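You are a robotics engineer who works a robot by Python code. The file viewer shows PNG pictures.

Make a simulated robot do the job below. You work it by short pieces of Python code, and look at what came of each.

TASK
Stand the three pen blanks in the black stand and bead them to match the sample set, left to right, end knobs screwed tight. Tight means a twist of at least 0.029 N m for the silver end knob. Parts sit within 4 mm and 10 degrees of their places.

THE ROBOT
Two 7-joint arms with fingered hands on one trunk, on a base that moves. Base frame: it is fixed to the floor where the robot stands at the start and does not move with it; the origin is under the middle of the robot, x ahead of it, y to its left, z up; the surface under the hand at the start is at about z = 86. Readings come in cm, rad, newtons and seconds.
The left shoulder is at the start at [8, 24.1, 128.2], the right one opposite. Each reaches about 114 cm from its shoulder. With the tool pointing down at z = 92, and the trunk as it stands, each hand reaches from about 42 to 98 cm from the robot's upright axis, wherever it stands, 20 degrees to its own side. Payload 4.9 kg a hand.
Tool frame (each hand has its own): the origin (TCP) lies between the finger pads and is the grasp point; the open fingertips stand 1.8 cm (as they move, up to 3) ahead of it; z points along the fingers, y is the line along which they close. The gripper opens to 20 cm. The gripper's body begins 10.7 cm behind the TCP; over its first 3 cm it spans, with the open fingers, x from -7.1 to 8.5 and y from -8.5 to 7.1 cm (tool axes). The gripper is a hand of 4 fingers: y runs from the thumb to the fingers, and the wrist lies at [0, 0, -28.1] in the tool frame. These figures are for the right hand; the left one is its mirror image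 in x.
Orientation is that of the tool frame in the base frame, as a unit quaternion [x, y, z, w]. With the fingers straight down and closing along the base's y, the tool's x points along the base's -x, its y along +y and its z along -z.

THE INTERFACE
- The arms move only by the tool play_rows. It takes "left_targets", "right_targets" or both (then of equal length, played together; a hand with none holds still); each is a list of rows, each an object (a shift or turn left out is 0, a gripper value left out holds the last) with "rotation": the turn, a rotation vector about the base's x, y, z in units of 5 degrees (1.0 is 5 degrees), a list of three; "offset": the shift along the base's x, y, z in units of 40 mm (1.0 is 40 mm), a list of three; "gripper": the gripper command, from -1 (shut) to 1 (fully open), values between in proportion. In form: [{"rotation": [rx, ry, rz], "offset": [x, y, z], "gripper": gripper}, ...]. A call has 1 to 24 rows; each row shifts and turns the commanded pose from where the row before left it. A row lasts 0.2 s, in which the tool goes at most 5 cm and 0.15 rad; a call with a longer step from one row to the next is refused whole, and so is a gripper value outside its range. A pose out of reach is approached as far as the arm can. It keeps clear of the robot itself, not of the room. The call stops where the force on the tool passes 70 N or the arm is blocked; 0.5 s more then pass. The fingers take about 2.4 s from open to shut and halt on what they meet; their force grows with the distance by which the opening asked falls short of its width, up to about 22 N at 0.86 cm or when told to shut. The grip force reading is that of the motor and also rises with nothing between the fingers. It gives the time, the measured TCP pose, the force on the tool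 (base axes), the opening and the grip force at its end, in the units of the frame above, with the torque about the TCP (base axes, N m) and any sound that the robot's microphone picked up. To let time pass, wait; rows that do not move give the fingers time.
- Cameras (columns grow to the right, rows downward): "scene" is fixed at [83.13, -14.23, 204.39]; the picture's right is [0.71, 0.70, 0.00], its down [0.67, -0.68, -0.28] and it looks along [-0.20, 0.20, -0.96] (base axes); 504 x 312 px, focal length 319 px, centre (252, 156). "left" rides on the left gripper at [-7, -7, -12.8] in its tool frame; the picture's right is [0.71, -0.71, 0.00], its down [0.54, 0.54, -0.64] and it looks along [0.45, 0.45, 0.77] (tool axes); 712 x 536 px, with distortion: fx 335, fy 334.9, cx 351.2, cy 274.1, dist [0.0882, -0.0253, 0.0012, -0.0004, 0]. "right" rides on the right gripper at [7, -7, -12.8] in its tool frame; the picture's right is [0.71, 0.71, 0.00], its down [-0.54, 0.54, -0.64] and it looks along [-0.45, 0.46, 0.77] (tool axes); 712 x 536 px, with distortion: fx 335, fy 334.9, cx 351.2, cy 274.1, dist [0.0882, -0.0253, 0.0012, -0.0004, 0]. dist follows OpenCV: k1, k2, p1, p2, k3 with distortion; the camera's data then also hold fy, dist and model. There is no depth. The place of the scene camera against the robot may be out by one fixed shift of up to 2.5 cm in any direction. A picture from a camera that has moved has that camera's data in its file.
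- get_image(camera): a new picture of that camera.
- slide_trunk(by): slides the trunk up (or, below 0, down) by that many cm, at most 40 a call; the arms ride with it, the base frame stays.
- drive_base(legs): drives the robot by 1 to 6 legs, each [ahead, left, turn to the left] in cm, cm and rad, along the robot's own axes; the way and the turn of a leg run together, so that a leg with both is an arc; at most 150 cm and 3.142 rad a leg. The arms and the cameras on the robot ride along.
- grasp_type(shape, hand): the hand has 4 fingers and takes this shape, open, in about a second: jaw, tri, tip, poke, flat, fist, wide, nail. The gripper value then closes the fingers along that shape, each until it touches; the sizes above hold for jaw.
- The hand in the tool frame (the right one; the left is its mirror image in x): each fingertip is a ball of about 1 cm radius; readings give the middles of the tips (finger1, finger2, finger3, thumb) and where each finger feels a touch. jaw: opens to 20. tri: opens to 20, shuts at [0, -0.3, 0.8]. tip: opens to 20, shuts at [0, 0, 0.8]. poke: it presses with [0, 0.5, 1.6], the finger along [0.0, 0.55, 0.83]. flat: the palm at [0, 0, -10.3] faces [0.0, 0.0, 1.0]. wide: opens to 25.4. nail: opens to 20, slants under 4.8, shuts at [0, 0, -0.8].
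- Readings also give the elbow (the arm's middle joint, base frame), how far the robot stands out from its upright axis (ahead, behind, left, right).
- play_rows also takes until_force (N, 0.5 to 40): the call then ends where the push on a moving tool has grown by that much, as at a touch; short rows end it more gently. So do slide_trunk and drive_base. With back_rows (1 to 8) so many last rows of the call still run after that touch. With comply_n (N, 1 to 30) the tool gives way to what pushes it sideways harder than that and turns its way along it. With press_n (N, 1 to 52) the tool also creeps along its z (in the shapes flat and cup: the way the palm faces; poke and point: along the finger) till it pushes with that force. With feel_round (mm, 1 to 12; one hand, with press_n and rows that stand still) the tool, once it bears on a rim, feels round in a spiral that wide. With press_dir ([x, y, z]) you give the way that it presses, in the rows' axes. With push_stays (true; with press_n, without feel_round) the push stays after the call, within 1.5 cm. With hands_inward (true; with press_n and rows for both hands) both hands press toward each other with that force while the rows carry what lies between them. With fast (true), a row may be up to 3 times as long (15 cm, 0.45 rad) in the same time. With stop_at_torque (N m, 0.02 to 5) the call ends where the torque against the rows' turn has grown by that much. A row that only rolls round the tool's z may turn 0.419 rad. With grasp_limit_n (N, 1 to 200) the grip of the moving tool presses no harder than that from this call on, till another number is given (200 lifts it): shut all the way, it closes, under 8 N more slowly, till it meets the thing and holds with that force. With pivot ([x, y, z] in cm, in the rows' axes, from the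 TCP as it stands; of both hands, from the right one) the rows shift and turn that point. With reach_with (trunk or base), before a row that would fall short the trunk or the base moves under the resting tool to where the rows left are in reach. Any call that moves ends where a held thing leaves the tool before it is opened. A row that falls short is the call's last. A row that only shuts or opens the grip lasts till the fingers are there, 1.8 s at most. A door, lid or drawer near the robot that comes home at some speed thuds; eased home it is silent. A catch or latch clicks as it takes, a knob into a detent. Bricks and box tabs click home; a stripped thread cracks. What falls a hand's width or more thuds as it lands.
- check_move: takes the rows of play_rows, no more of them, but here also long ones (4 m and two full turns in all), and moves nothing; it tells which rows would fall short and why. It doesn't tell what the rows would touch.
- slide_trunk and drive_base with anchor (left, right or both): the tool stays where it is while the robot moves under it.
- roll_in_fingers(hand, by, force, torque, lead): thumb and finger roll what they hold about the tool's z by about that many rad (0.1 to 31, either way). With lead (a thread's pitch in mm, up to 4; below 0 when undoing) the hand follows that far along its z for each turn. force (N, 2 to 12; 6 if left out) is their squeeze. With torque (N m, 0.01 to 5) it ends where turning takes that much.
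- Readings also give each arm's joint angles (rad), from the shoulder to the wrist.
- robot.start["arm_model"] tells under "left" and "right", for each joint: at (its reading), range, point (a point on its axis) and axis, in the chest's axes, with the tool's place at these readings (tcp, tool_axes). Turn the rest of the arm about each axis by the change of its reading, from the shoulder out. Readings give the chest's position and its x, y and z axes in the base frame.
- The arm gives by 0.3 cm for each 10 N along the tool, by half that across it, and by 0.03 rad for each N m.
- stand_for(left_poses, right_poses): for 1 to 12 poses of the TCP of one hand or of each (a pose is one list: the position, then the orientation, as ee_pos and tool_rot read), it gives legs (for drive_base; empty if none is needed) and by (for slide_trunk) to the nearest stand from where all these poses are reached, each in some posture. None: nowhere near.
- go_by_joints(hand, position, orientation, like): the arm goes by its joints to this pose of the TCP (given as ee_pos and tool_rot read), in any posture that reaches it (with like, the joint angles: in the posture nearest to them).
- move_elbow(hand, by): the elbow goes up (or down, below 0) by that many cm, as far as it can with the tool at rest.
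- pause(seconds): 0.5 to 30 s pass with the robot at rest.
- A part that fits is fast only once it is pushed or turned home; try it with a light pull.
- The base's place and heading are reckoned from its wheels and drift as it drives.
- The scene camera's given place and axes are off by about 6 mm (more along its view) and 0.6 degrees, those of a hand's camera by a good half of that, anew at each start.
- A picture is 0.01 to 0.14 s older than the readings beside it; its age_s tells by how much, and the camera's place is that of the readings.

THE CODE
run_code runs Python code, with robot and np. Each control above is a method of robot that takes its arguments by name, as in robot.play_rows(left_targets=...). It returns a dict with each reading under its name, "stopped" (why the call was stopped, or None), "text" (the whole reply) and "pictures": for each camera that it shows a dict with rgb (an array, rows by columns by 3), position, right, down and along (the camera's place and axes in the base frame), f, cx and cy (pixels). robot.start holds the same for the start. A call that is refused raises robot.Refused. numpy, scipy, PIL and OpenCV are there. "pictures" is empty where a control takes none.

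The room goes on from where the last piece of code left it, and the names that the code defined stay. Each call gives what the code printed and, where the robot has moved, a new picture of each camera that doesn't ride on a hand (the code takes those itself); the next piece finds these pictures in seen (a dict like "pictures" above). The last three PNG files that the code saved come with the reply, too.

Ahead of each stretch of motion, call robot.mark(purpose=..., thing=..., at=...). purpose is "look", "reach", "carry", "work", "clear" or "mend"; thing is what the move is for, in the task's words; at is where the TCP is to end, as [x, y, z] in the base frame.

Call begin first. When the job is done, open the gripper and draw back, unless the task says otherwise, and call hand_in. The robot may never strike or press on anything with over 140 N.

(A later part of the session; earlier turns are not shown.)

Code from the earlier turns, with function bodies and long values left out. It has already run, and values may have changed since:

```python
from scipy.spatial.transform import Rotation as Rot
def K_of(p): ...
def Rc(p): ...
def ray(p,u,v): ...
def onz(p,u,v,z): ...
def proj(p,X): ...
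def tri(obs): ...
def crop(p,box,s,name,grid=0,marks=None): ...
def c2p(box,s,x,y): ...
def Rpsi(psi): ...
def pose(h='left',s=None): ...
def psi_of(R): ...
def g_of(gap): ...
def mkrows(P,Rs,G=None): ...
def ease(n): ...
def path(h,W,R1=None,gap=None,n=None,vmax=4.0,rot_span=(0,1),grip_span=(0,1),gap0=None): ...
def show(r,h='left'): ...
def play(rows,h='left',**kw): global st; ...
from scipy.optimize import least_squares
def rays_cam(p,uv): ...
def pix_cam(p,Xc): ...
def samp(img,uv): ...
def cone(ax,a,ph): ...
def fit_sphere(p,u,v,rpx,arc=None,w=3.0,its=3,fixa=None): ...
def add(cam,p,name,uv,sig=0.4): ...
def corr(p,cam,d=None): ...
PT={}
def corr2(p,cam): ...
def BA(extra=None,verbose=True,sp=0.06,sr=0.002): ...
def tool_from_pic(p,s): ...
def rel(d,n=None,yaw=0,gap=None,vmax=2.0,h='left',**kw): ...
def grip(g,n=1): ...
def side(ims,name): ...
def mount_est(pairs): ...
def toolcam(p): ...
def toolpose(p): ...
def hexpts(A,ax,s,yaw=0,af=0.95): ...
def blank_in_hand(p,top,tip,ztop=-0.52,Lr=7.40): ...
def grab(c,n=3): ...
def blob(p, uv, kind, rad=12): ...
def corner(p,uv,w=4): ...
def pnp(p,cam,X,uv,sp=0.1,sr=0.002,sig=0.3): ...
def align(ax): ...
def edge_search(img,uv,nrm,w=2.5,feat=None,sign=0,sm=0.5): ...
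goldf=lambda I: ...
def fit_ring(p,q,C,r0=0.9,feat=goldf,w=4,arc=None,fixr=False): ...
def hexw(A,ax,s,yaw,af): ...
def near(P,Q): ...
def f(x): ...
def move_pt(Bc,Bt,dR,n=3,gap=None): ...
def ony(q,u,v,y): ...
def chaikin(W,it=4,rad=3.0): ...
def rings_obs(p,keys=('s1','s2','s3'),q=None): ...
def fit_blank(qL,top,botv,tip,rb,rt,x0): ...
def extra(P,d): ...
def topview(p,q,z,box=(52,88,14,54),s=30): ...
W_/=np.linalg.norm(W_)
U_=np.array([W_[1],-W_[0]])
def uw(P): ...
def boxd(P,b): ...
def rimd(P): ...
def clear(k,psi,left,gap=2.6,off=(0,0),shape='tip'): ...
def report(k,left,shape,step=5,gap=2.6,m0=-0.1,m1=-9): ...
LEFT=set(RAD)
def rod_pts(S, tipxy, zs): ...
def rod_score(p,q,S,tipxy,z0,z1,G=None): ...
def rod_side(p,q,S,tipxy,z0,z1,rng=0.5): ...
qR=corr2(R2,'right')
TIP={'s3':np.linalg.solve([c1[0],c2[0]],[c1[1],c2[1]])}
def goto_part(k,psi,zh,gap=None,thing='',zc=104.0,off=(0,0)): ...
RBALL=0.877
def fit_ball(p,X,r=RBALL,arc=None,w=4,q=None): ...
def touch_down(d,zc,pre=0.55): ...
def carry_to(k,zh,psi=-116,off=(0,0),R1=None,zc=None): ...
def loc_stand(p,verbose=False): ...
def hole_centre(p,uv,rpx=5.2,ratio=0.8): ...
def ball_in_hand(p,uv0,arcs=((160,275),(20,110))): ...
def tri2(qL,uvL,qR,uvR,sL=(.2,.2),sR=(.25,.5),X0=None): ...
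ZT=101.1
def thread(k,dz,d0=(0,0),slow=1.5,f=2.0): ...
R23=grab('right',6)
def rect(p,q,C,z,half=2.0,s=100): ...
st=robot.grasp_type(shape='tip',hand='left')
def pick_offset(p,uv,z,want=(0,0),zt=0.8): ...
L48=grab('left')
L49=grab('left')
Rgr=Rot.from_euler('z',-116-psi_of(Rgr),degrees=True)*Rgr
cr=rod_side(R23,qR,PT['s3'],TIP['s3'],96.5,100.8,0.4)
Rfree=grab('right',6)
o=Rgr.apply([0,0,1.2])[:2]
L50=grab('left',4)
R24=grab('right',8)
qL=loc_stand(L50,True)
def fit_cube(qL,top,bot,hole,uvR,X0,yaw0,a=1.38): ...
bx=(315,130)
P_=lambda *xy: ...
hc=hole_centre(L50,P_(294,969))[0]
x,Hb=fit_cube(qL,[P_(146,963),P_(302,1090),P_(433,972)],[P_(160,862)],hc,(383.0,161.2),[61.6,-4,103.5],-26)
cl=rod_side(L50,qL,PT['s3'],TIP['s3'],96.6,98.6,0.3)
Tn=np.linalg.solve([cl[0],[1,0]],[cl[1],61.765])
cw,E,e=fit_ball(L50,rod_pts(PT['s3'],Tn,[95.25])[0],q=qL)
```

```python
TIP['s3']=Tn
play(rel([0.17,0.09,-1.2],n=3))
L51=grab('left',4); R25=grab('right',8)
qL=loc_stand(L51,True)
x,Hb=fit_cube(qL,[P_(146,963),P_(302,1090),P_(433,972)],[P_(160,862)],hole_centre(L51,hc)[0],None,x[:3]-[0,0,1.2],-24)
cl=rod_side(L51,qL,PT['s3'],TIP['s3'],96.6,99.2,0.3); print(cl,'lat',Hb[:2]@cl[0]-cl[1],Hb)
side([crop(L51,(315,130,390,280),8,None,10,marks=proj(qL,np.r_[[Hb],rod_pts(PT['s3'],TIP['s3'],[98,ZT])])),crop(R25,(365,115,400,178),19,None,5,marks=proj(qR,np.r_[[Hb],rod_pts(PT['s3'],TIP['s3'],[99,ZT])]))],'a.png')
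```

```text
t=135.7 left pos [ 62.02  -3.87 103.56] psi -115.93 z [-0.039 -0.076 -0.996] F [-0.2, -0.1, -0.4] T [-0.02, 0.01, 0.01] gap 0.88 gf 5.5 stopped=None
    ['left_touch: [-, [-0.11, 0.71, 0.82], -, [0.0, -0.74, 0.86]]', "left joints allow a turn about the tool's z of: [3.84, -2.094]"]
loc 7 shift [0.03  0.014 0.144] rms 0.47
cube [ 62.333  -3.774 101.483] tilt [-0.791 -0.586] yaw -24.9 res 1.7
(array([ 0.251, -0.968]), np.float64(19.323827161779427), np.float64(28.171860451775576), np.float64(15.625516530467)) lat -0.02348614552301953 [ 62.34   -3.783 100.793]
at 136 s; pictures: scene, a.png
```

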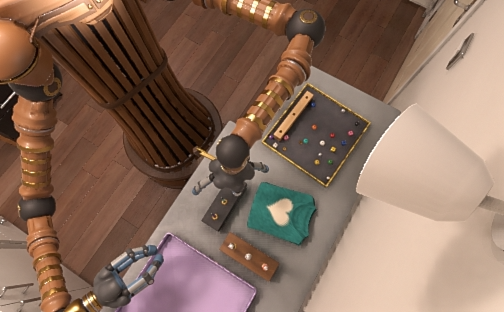

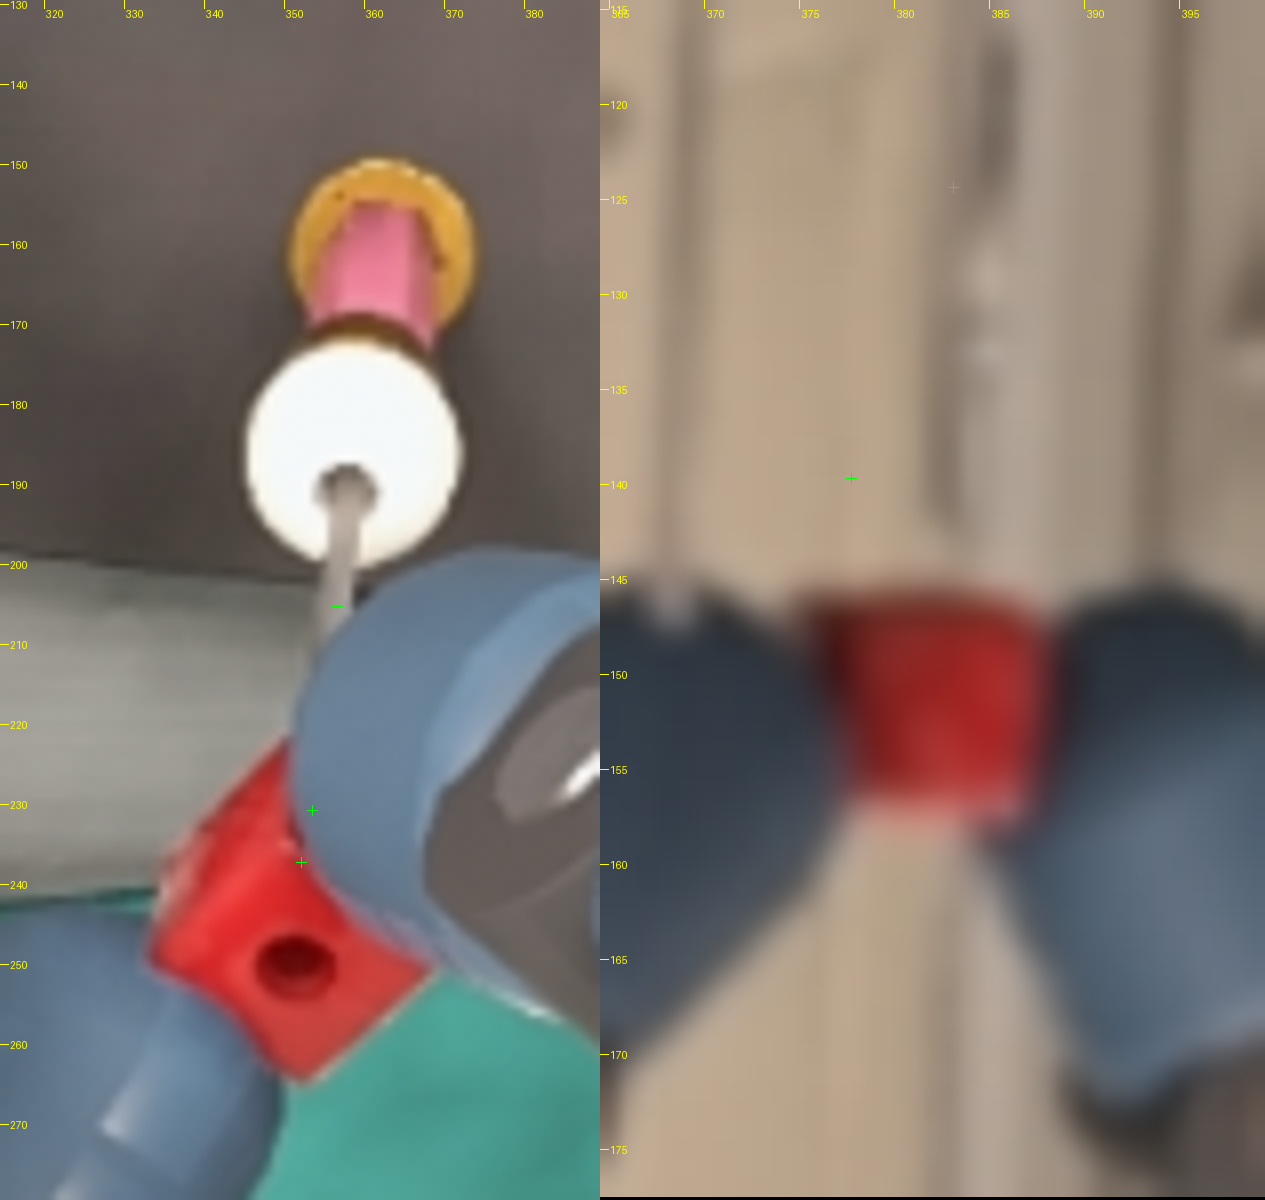

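```python
thread('s3',1.9,slow=1.9)
L52=grab('left')
def spin_down(dz,yaw,piv_tool,k,n=None):
    p,R=pose(); n=n or int(np.ceil(max(abs(yaw)/7.5,dz/0.6))); lean=(PT[k][:2]-TIP[k])/11.7
    C=p+R.apply(piv_tool); P=[];Rs=[]
    for t in np.linspace(0,1,n+1):
        Rn=Rot.from_euler('z',yaw*t,degrees=True)*R; Rs.append(Rn); P.append(C+np.r_[lean,-1]*dz*t-Rn.apply(piv_tool))
    return mkrows(P,Rs)
crop(L52,(315,170,390,290),8,'b.png',10)
if st['stopped'] is None:
    play(spin_down(2.7,-50,[0,0,1.3],'s3'),until_force=2.5)
    L53=grab('left'); R26=grab('right',4)
    side([crop(L53,(250,170,450,340),5,None,10),crop(R26,(345,60,415,170),8,None,10)],'a.png')
```

```text
t=137.4 left pos [ 61.91  -3.88 101.73] psi -115.94 z [-0.04  -0.075 -0.996] F [-1.0, 0.4, 0.7] T [0.02, 0.02, 0.01] gap 0.92 gf 5.5 stopped=None
    ['left_touch: [-, [-0.05, 0.72, 0.82], -, [0.01, -0.74, 0.81]]', "left joints allow a turn about the tool's z of: [3.84, -2.094]"]
t=139.2 left pos [61.97 -3.83 99.95] psi -149.13 z [-0.077 -0.038 -0.996] F [-1.1, 0.8, -1.4] T [0.03, 0.02, -0.03] gap 0.93 gf 6.4 stopped=stopped in row 6 (left hand): the force on the tool changed by as much as was asked; the commanded pose now lies on the row's line, as far along as the tool got
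    ['left_touch: [-, [-0.04, 0.72, 0.78], -, [-0.02, -0.75, 0.84]]', "left joints allow a turn about the tool's z of: [3.316, -2.618]", "stopped in row 6 (left hand): the force on the tool changed by as much as was asked; the commanded pose now lies on the row's line, as far along as the tool got"]
at 139 s; pictures: scene, b.png, a.png
```

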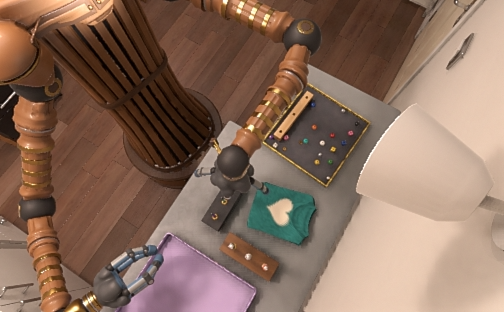

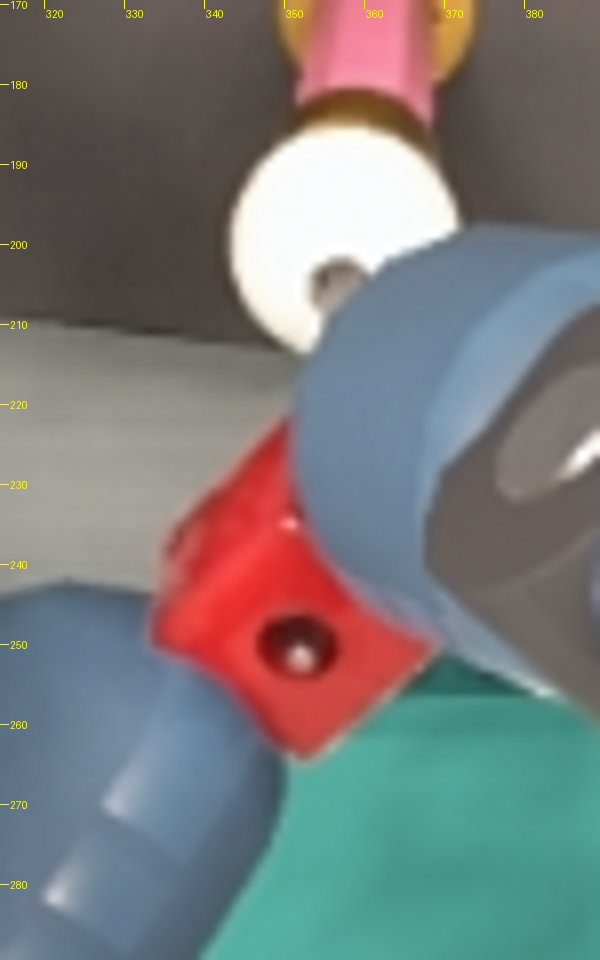

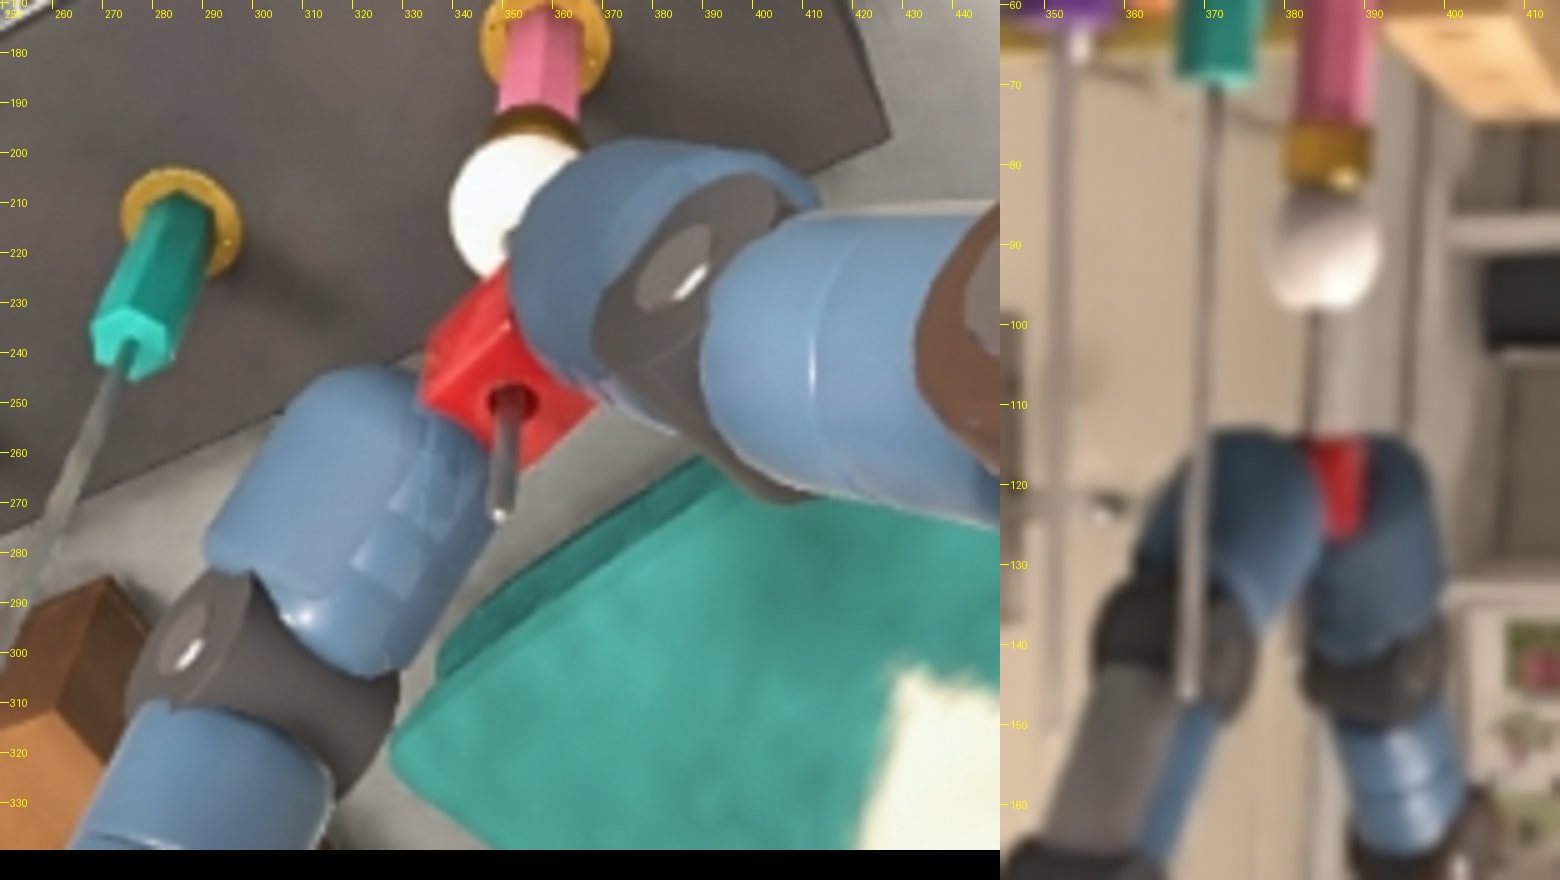

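```python
play(spin_down(0.9,-17,[0,0,1.3],'s3',n=3),until_force=5)
robot.mark(purpose='clear',thing='red cube bead',at=[61.9,-3.8,105.5])
play(grip(g_of(2.6)))
L54=grab('left'); R27=grab('right',4)
def goto_part(k,psi,zh,gap=None,thing='',zc=105.0,off=(0,0),R1=None,zg=88.4):
    P=PT[k][:2]+np.array(off); p,R=pose()
    robot.mark(purpose='reach',thing=thing,at=[float(P[0]),float(P[1]),float(zg)])
    v=P-p[:2]; Ld=np.linalg.norm(v); v/=Ld
    mid=p[:2]+v*min(20,Ld-6)
    W=[[p[0],p[1],zc+0.5],[mid[0],mid[1],zc],[P[0],P[1],max(zh+5,96)],[P[0],P[1],zh+1.5]]
    if p[2]>zc-1: W=W[1:]
    rows=path('left',W,psi if R1 is None else R1,vmax=4.5,rot_span=(0.25,0.9))
    if gap is not None: rows[0 if st['left_finger_gap']>6 else len(rows)//3]['gripper']=g_of(gap)
    rows+=[{'offset':[0,0,-0.5/4]}]*3
    print(len(rows)); return play(rows)
goto_part('pink',-171.7,92.2,thing='pink round bead',off=U_*0.12)
L55=grab('left'); q=corr(L55,'left')
side([crop(L54,(290,170,410,320),6,None,10),crop(R27,(345,60,415,170),8,None,10)],'c.png')
crop(L55,(0,0,712,536),2,'b.png',50); crop(L55,(280,160,420,300),7,'a.png',20,marks=proj(q,[PT['pink'],PT['rackFR'],PT['rackNR']]))
```

```text
t=140.2 left pos [61.85 -3.81 99.  ] psi -165.97 z [-0.082 -0.022 -0.996] F [-2.0, 1.3, 0.1] T [0.02, 0.02, 0.0] gap 0.95 gf 6.2 stopped=None
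    ['left_touch: [-, [-0.1, 0.74, 0.81], -, [-0.03, -0.69, 0.86]]', "left joints allow a turn about the tool's z of: [2.967, -2.967]"]
t=141.7 left pos [61.98 -3.98 98.93] psi -165.98 z [-0.082 -0.02  -0.996] F [0.2, 0.0, -0.1] T [0.03, 0.0, -0.01] gap 2.53 gf 0.1 stopped=None
    ['left_mean force: [-0.66, 0.44, 0.4]', 'right_mean force: [0.09, -0.02, 0.15]', "left joints allow a turn about the tool's z of: [2.967, -2.967]"]
15
t=145.1 left pos [61.7  24.71 92.24] psi -171.62 z [ 0.004  0.    -1.   ] F [0.0, 0.6, 0.5] T [-0.02, 0.0, 0.0] gap 2.61 gf 0.1 stopped=None
    ["left joints allow a turn about the tool's z of: [2.618, -3.491]"]
at 145 s; pictures: scene, c.png, b.png, a.png
```

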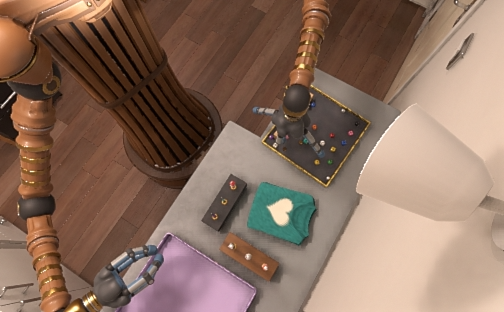

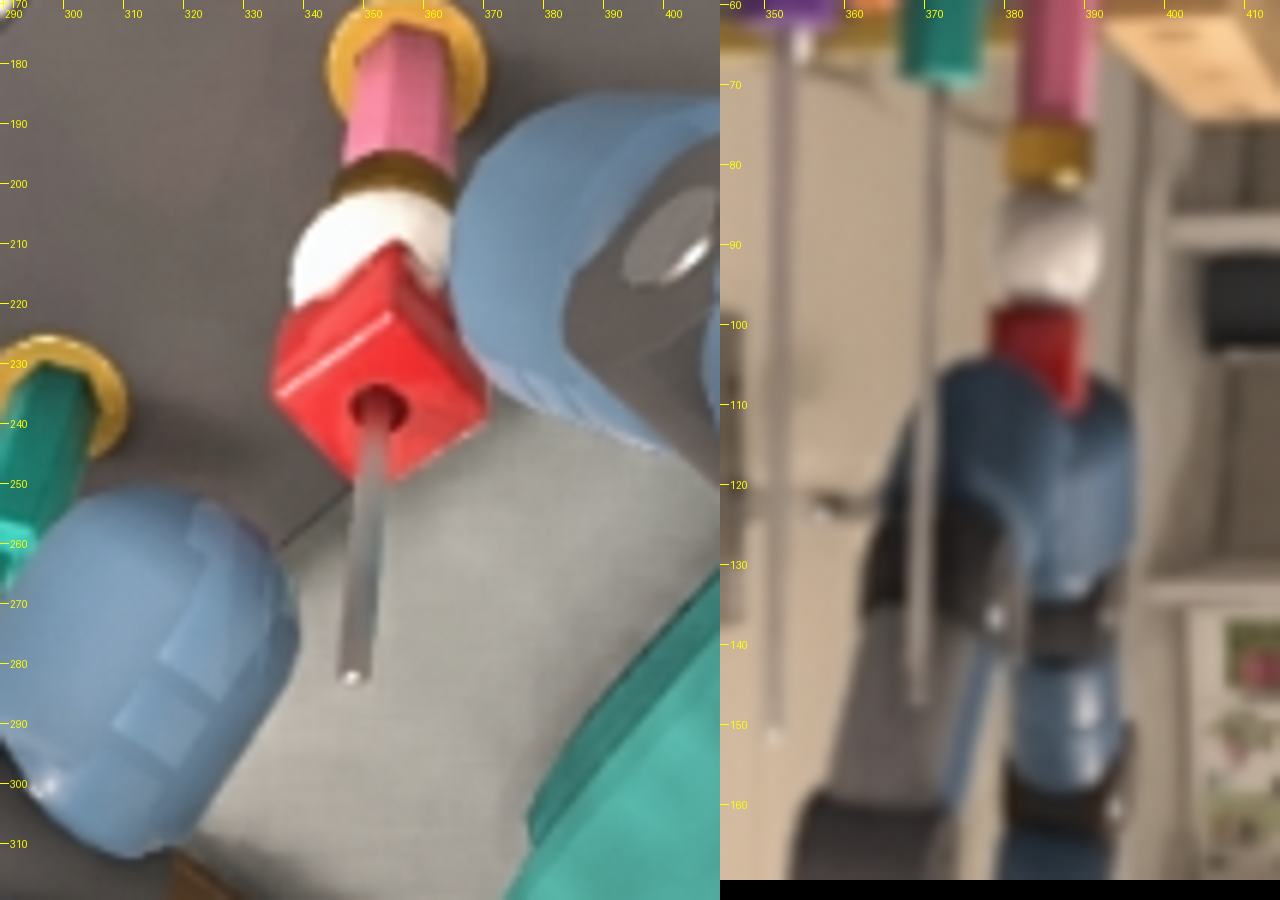

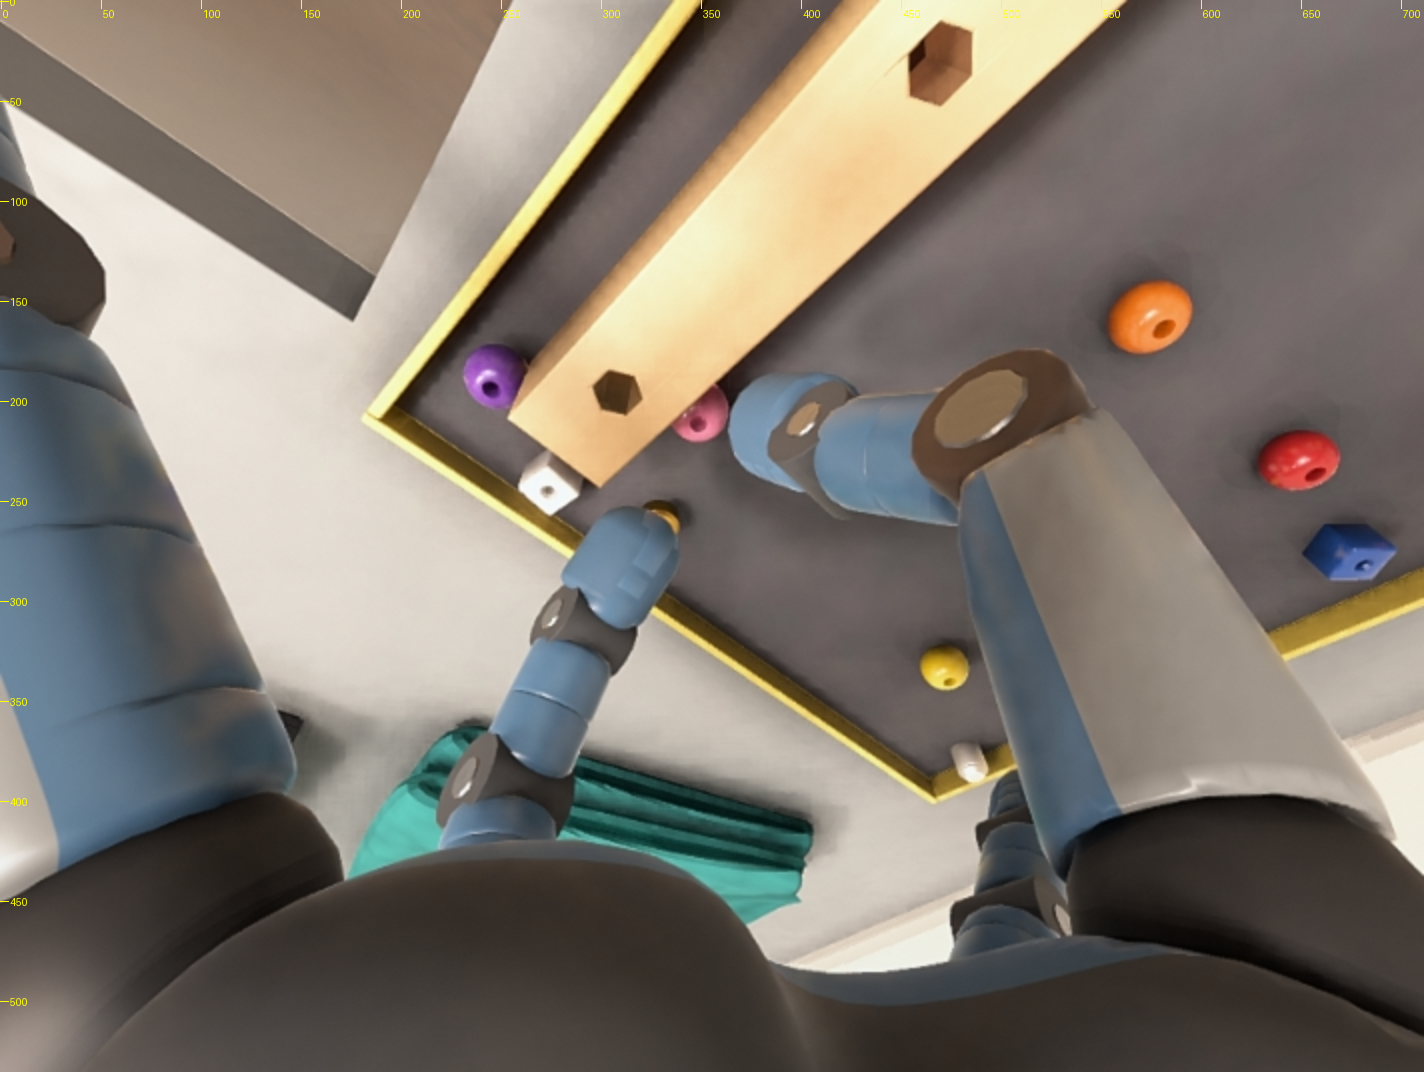

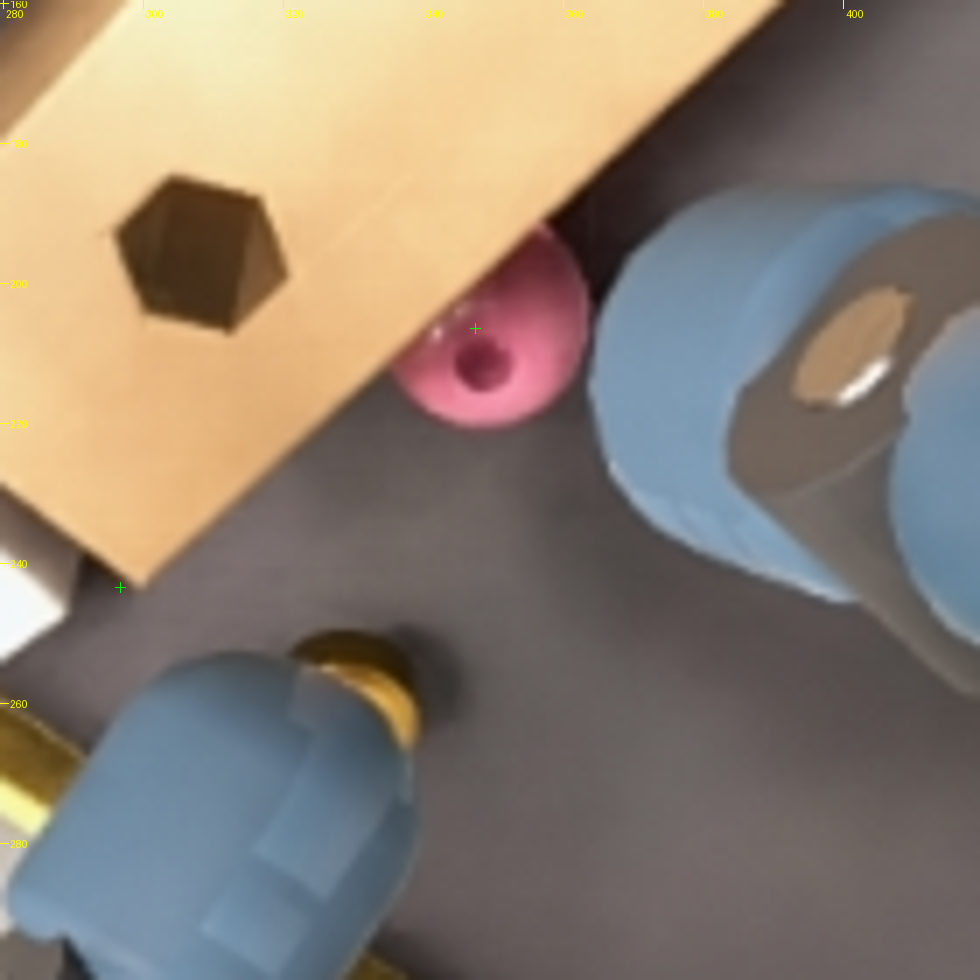

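```python
def loc_tray(p,balls,corners,verbose=True):
    q0=corr(p,'left'); q=q0
    for it in range(2):
        X=[];uv=[];sg=[]
        for k in balls:
            c,E,e=fit_ball(p,PT[k],q=q,w=4 if it==0 else 2); X.append(PT[k]);uv.append(c);sg.append(.5)
        for k in corners:
            X.append(PT[k]);uv.append(corner(p,proj(q,PT[k]),5 if it==0 else 3));sg.append(.5)
        S=np.r_[[.1]*3,[.002]*3]; Xa=np.array(X);ua=np.array(uv);sa=np.array(sg)[:,None]
        s=least_squares(lambda d:np.r_[((np.atleast_2d(proj(corr(q0,'left',d),Xa))-ua)/sa).ravel(),d/S],np.zeros(6),loss='soft_l1',x_scale=S)
        q=corr(q0,'left',s.x)
    if verbose: print('loc shift',q['position']-q0['position'],'res',(s.fun[:-6]*0.5).round(1))
    return q
def tool_from(q):
    tc=toolcam({'f':1}); R=Rot.from_matrix(Rc(q).T)*Rot.from_matrix(Rc(tc).T).inv(); return q['position']-R.apply(tc['position']),R
q=loc_tray(L55,['orange','red','yellow'],['rackFR','rackNR','iNR'])
Pt,Rt=tool_from(q); c,E,e=fit_ball(L55,PT['pink'],q=q,arc=[(-60,150)]); Xp=onz(q,*c,87.35); print(c,e,Xp,uw(Xp),'tcp',Pt,uw(Pt+Rt.apply([0,0,.8])))
print('rack edge',uw(onz(q,*c2p((280,160),7,780,3),89.865)),uw(onz(q,*c2p((280,160),7,400,362),89.865)))
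```

```text
loc shift [-0.125 -0.045  0.093] res [ 0.1 -0.2  0.1  0.1 -0.3  0.2 -0.1  0.1 -0.5 -0.   0.6 -0.1]
[348.822 205.   ] 0.23905422595161327 [61.513 24.628 87.35 ] [6.315 6.652] tcp [61.695 24.555 92.218] [6.488 6.553]
rack edge [ 5.107 10.592] [5.158 6.933]
at 145 s; pictures: none, as the robot has not moved
```

```python
d=W_*0.1-U_*0.01
touch_down(d,88.4); print(st['left_fingertips'])
L56=grab('left'); q=loc_tray(L56,['orange','yellow'],['rackFR','rackNR','iNR'])
Pt,Rt=tool_from(q); print(Pt,uw(Pt+Rt.apply([0,0,.8])))
crop(L56,(290,190,410,310),7,'a.png',10)
```

```text
t=147.8 left pos [61.64 24.84 88.41] psi -171.62 z [ 0.006  0.    -1.   ] F [0.2, 0.7, 0.5] T [0.0, -0.02, -0.02] gap 2.61 gf 0.0 stopped=stopped in row 7 (left hand): the force on the tool changed by as much as was asked; the commanded pose now lies on the row's line, as far along as the tool got
    ['left_touch: [-, -, -, [-0.37, -2.47, 1.97]]', "left joints allow a turn about the tool's z of: [2.618, -3.491]", "stopped in row 7 (left hand): the force on the tool changed by as much as was asked; the commanded pose now lies on the row's line, as far along as the tool got"]
[[-14.65, -0.02, -1.28], [-0.02, 2.26, 0.86], [14.59, 0.0, -1.29], [0.02, -2.27, 0.84]]
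loc shift [-0.049  0.052  0.138] res [ 0.1  0.  -0.2  0.4  0.3 -0.4 -0.4  0.1  0.1  0.1]
[61.636 24.651 88.456] [6.443 6.658]
at 148 s; pictures: scene, a.png
```

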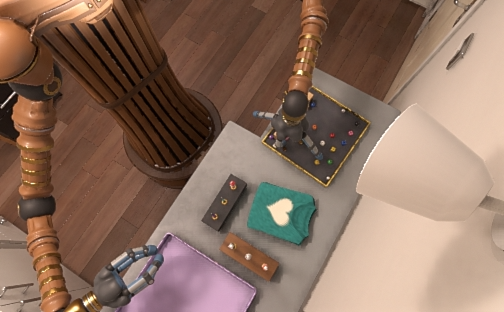

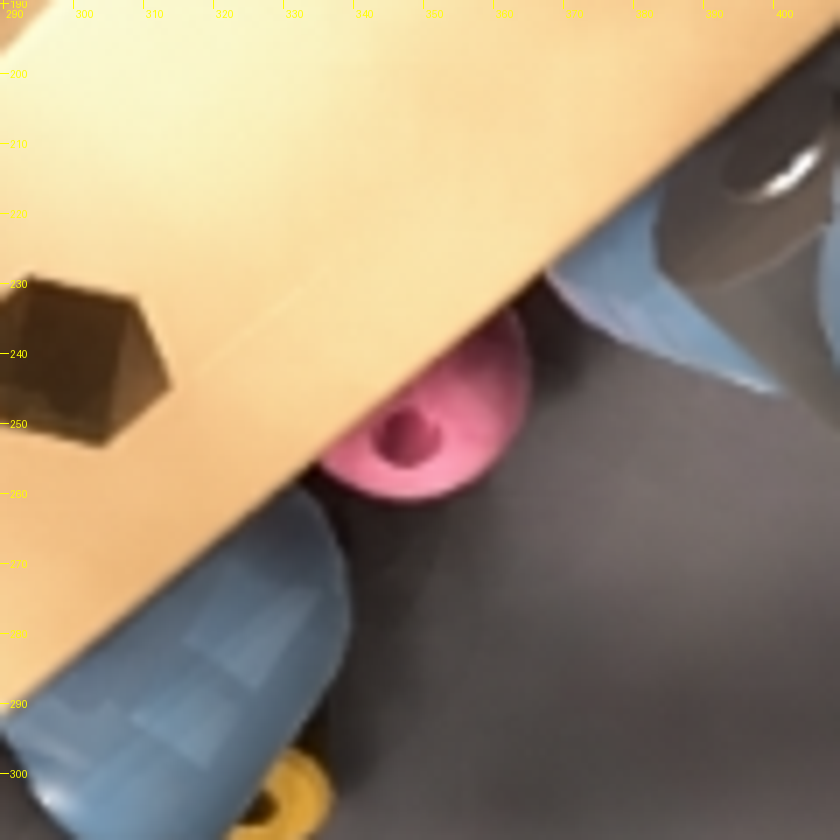

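```python
c,E,e=fit_ball(L56,Xp,q=q,arc=[(-50,140)]); print(c,onz(toolcam(L56),*c,1.85-0.76))
play(grip(-1),grasp_limit_n=5); print(st['left_fingertips'])
L57=grab('left'); crop(L57,(310,210,390,290),8,'a.png',10)
```

```text
[347.604 243.258] [-0.161  0.005  1.09 ]
t=149.1 left pos [61.63 24.83 88.37] psi -171.62 z [ 0.004  0.    -1.   ] F [0.6, -0.2, -0.1] T [0.0, -0.04, 0.01] gap 1.38 gf 4.9 stopped=None
    ['left_mean force: [0.05, 0.28, 0.77]', 'left_touch: [-, [-0.06, 0.84, 0.85], -, [0.11, -0.67, 0.99]]', 'right_mean force: [0.04, 0.02, -0.13]', "left joints allow a turn about the tool's z of: [2.618, -3.491]"]
[[-13.51, -0.08, -0.4], [-0.02, 1.75, 0.74], [13.53, -0.04, -0.56], [-0.01, -1.48, 0.8]]
at 149 s; pictures: scene, a.png
```

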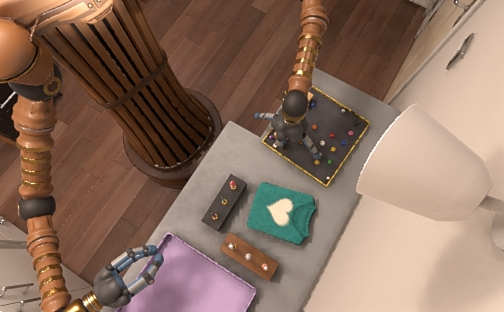

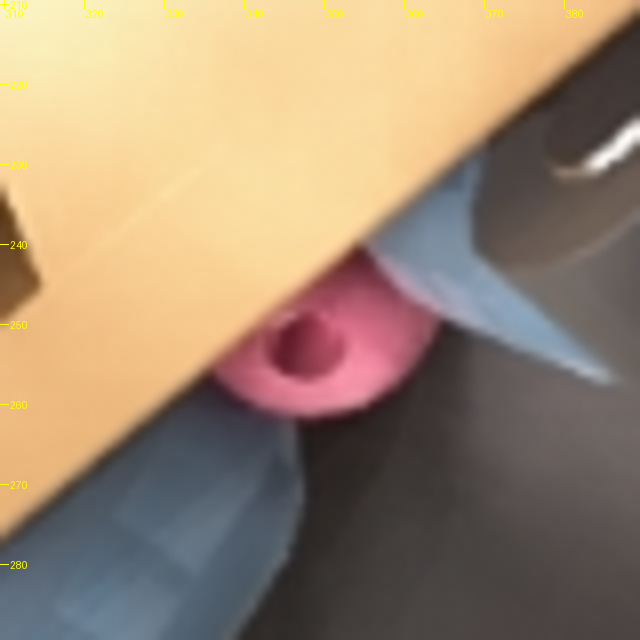

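```python
robot.mark(purpose='carry',thing='pink round bead',at=[61.8,-3.9,99.5])
play([{'offset':[U_[0]*0.08/4,U_[1]*0.08/4,0.9/4]}]*4); print(st['left_fingertips'])
L58=grab('left'); crop(L58,(310,210,390,290),8,'a.png',10)
```

```text
t=150.6 left pos [61.94 24.75 92.05] psi -171.62 z [ 0.006  0.    -1.   ] F [0.1, 0.3, -1.0] T [0.02, -0.01, 0.03] gap 1.38 gf 4.5 stopped=None
    ['left_touch: [-, [-0.1, 0.9, 0.88], -, [0.11, -0.68, 0.97]]', "left joints allow a turn about the tool's z of: [2.618, -3.491]"]
[[-12.09, -0.02, 0.28], [-0.02, 1.75, 0.74], [12.2, 0.01, 0.44], [-0.01, -1.48, 0.8]]
at 151 s; pictures: scene, a.png
```

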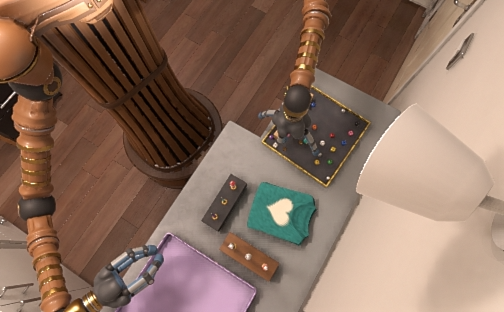

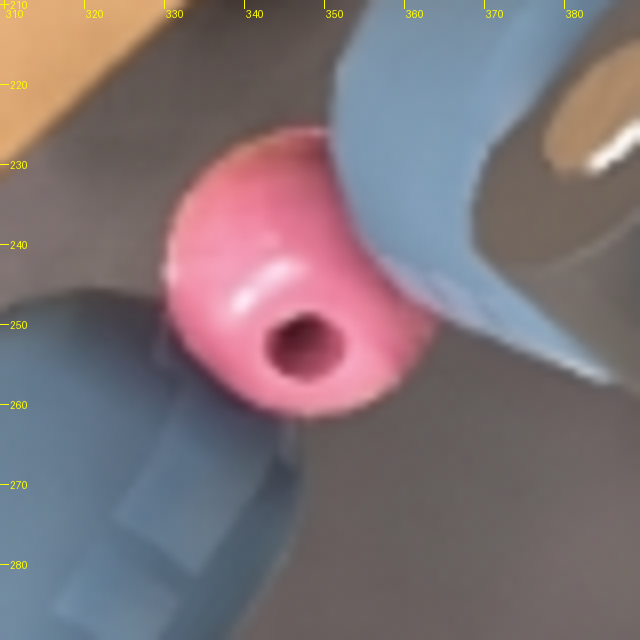

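```python
LEFT.discard('pink')
def meas_rod(k,L,Rp,qL,ztop,zl=99.6):
    cl=rod_side(L,qL,PT[k],TIP[k],ztop+0.7,zl,0.45); cr=rod_side(Rp,qR,PT[k],TIP[k],ztop+0.3,100.8,0.45)
    Tn=np.linalg.solve([cl[0],cr[0]],[cl[1],cr[1]]); print('rod scores',np.round([cl[2],cl[3],cr[2],cr[3]]),'tip',Tn,'was',TIP[k]); return Tn
def meas_ball(L,qL,uv0,zt,arcs):
    tc=toolcam(L); Xt=onz(tc,*uv0,zt); dist=np.linalg.norm(Xt-tc['position'])
    c,a,E,e=fit_sphere(L,*uv0,RBALL/dist*335,arc=arcs,w=3,fixa=np.arcsin(RBALL/dist))
    Xt=onz(tc,*c,zt); dist=np.linalg.norm(Xt-tc['position']); Xb=qL['position']+ray(qL,*c)*dist
    hc=hole_centre(L,proj(qL,Xb+[0,0,.79]),rpx=5.0)[0]; rr=ray(qL,*hc); b=rr@(qL['position']-Xb); t=-b-np.sqrt(max(b*b-(dist**2-0.79**2),0)); axb=(qL['position']+rr*t-Xb)/0.79
    Hb=Xb-axb*0.77; print('ball px',c,'err',round(e,2),'tool',Xt,'X',Xb,'tilt',np.degrees(axb[:2]).round(1),'hole',Hb); return c,hc,E,Xb,Hb
def view(L,Rp,qL,k,mL,X3,name='a.png',Tn=None):
    Tn=TIP[k] if Tn is None else Tn
    u=int(proj(qR,np.r_[Tn,ZT])[0]); rp=rod_pts(PT[k],Tn,[98,99.5,ZT])
    side([crop(L,(315,140,390,290),8,None,10,marks=np.r_[mL,proj(qL,rp)]),crop(Rp,(u-18,118,u+18,181),19,None,5,marks=proj(qR,np.r_[X3,rp]))],name)
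ARC_TIP=((165,270),(30,105))
TIP['s3']=np.array([61.82,-3.9])
carry_to('s3',104.7,off=-Rpsi(-116).apply([-0.16,0,0])[:2])
L59=grab('left',4); R28=grab('right',8); qL=loc_stand(L59,True)
Tn=meas_rod('s3',L59,R28,qL,97.4,99.8)
c,hc,E,Xb,Hb=meas_ball(L59,qL,(347.8,243.4),1.09,ARC_TIP); print('d',Tn-Hb[:2])
view(L59,R28,qL,'s3',np.r_[E[::4],[c,hc]],[Xb,Hb],Tn=Tn)
```

```text
t=153.8 left pos [ 61.98  -3.86 104.76] psi -116.24 z [-0.004 -0.005 -1.   ] F [0.1, -0.7, 0.3] T [0.0, 0.01, 0.02] gap 1.35 gf 5.0 stopped=None
    ['left_touch: [-, [-0.03, 0.93, 0.97], -, [0.07, -0.72, 0.98]]', "left joints allow a turn about the tool's z of: [3.84, -2.094]"]
loc 7 shift [-0.059 -0.002 -0.1  ] rms 0.64
rod scores [20. 10. 23. 18.] tip [61.46  -3.934] was [61.82 -3.9 ]
ball px [348.669 244.137] err 0.21 tool [-0.085  0.005  1.09 ] X [ 61.924  -3.859 103.632] tilt [-2.2 -0.6] hole [ 61.953  -3.85  102.862]
d [-0.493 -0.084]
at 154 s; pictures: scene, a.png
```

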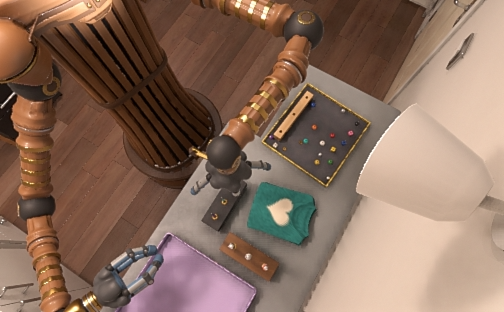

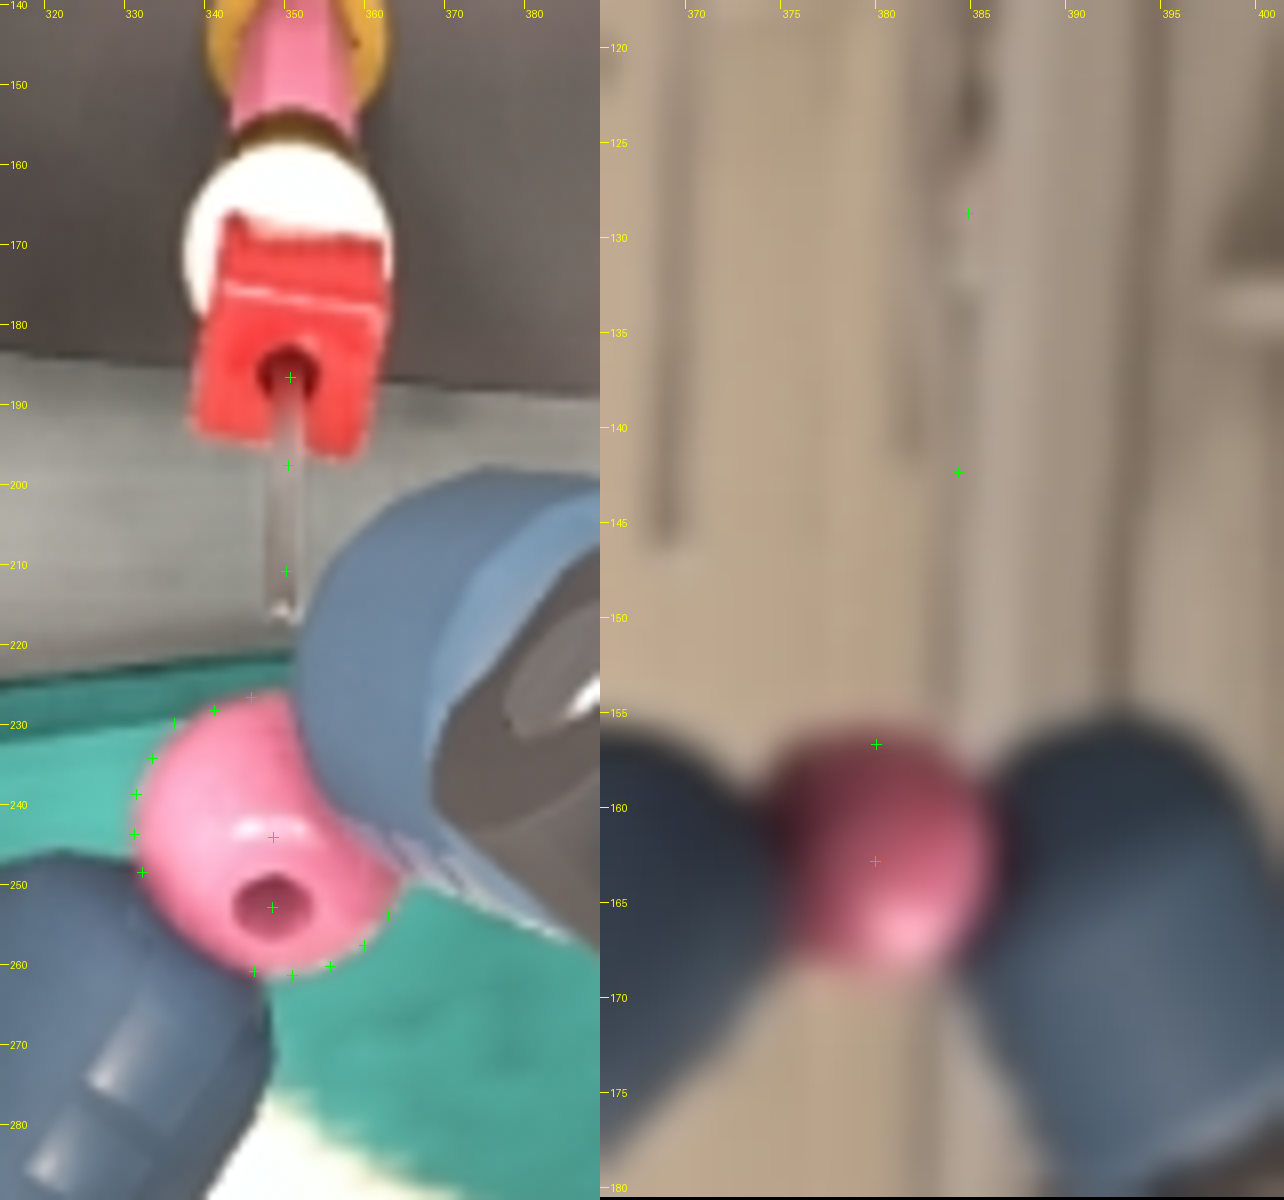

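```python
Xt_,e=tri2(qL,(349.8,216.2),qR,(381.5,142.5)); print(Xt_,e)
Xb2,e=tri2(qL,(348.3,243.6),qR,(380.0,162.3)); print(Xb2,e)
tc=toolcam(L59); H=qL['position']+ray(qL,*hc)*np.linalg.norm(onz(tc,*hc,0.30)-tc['position']); print('top hole',H)
TIP['s3']=Xt_[:2]; d=TIP['s3']-(Xb2[:2]+H[:2])/2; print(d)
play(rel([d[0],d[1],-1.2],n=3))
L60=grab('left',4); R29=grab('right',8); qL=loc_stand(L60,True)
hc=hole_centre(L60,hc)[0]; H=qL['position']+ray(qL,*hc)*np.linalg.norm(onz(tc,*hc,0.30)-tc['position']); print(hc,H,TIP['s3']-H[:2])
view(L60,R29,qL,'s3',[hc],[H-[0,0,.79],H-[0,0,1.56]])
```

```text
[ 61.803  -3.847 101.062] [-0.027  0.08   0.275 -0.497]
[ 61.933  -3.875 103.578] [ 0.005 -0.014 -0.054  0.12 ]
top hole [ 61.893  -3.868 104.422]
[-0.11   0.025]
t=154.8 left pos [ 61.89  -3.63 103.46] psi -116.15 z [-0.004 -0.005 -1.   ] F [1.1, -0.5, 0.0] T [0.0, 0.01, 0.0] gap 1.35 gf 5.5 stopped=None
    ['left_touch: [-, [-0.03, 0.94, 0.9], -, [0.16, -0.72, 0.94]]', "left joints allow a turn about the tool's z of: [3.84, -2.094]"]
loc 7 shift [-0.093  0.002  0.053] rms 0.93
[348.627 252.902] [ 61.747  -3.825 103.259] [ 0.056 -0.022]
at 155 s; pictures: scene, a.png
```

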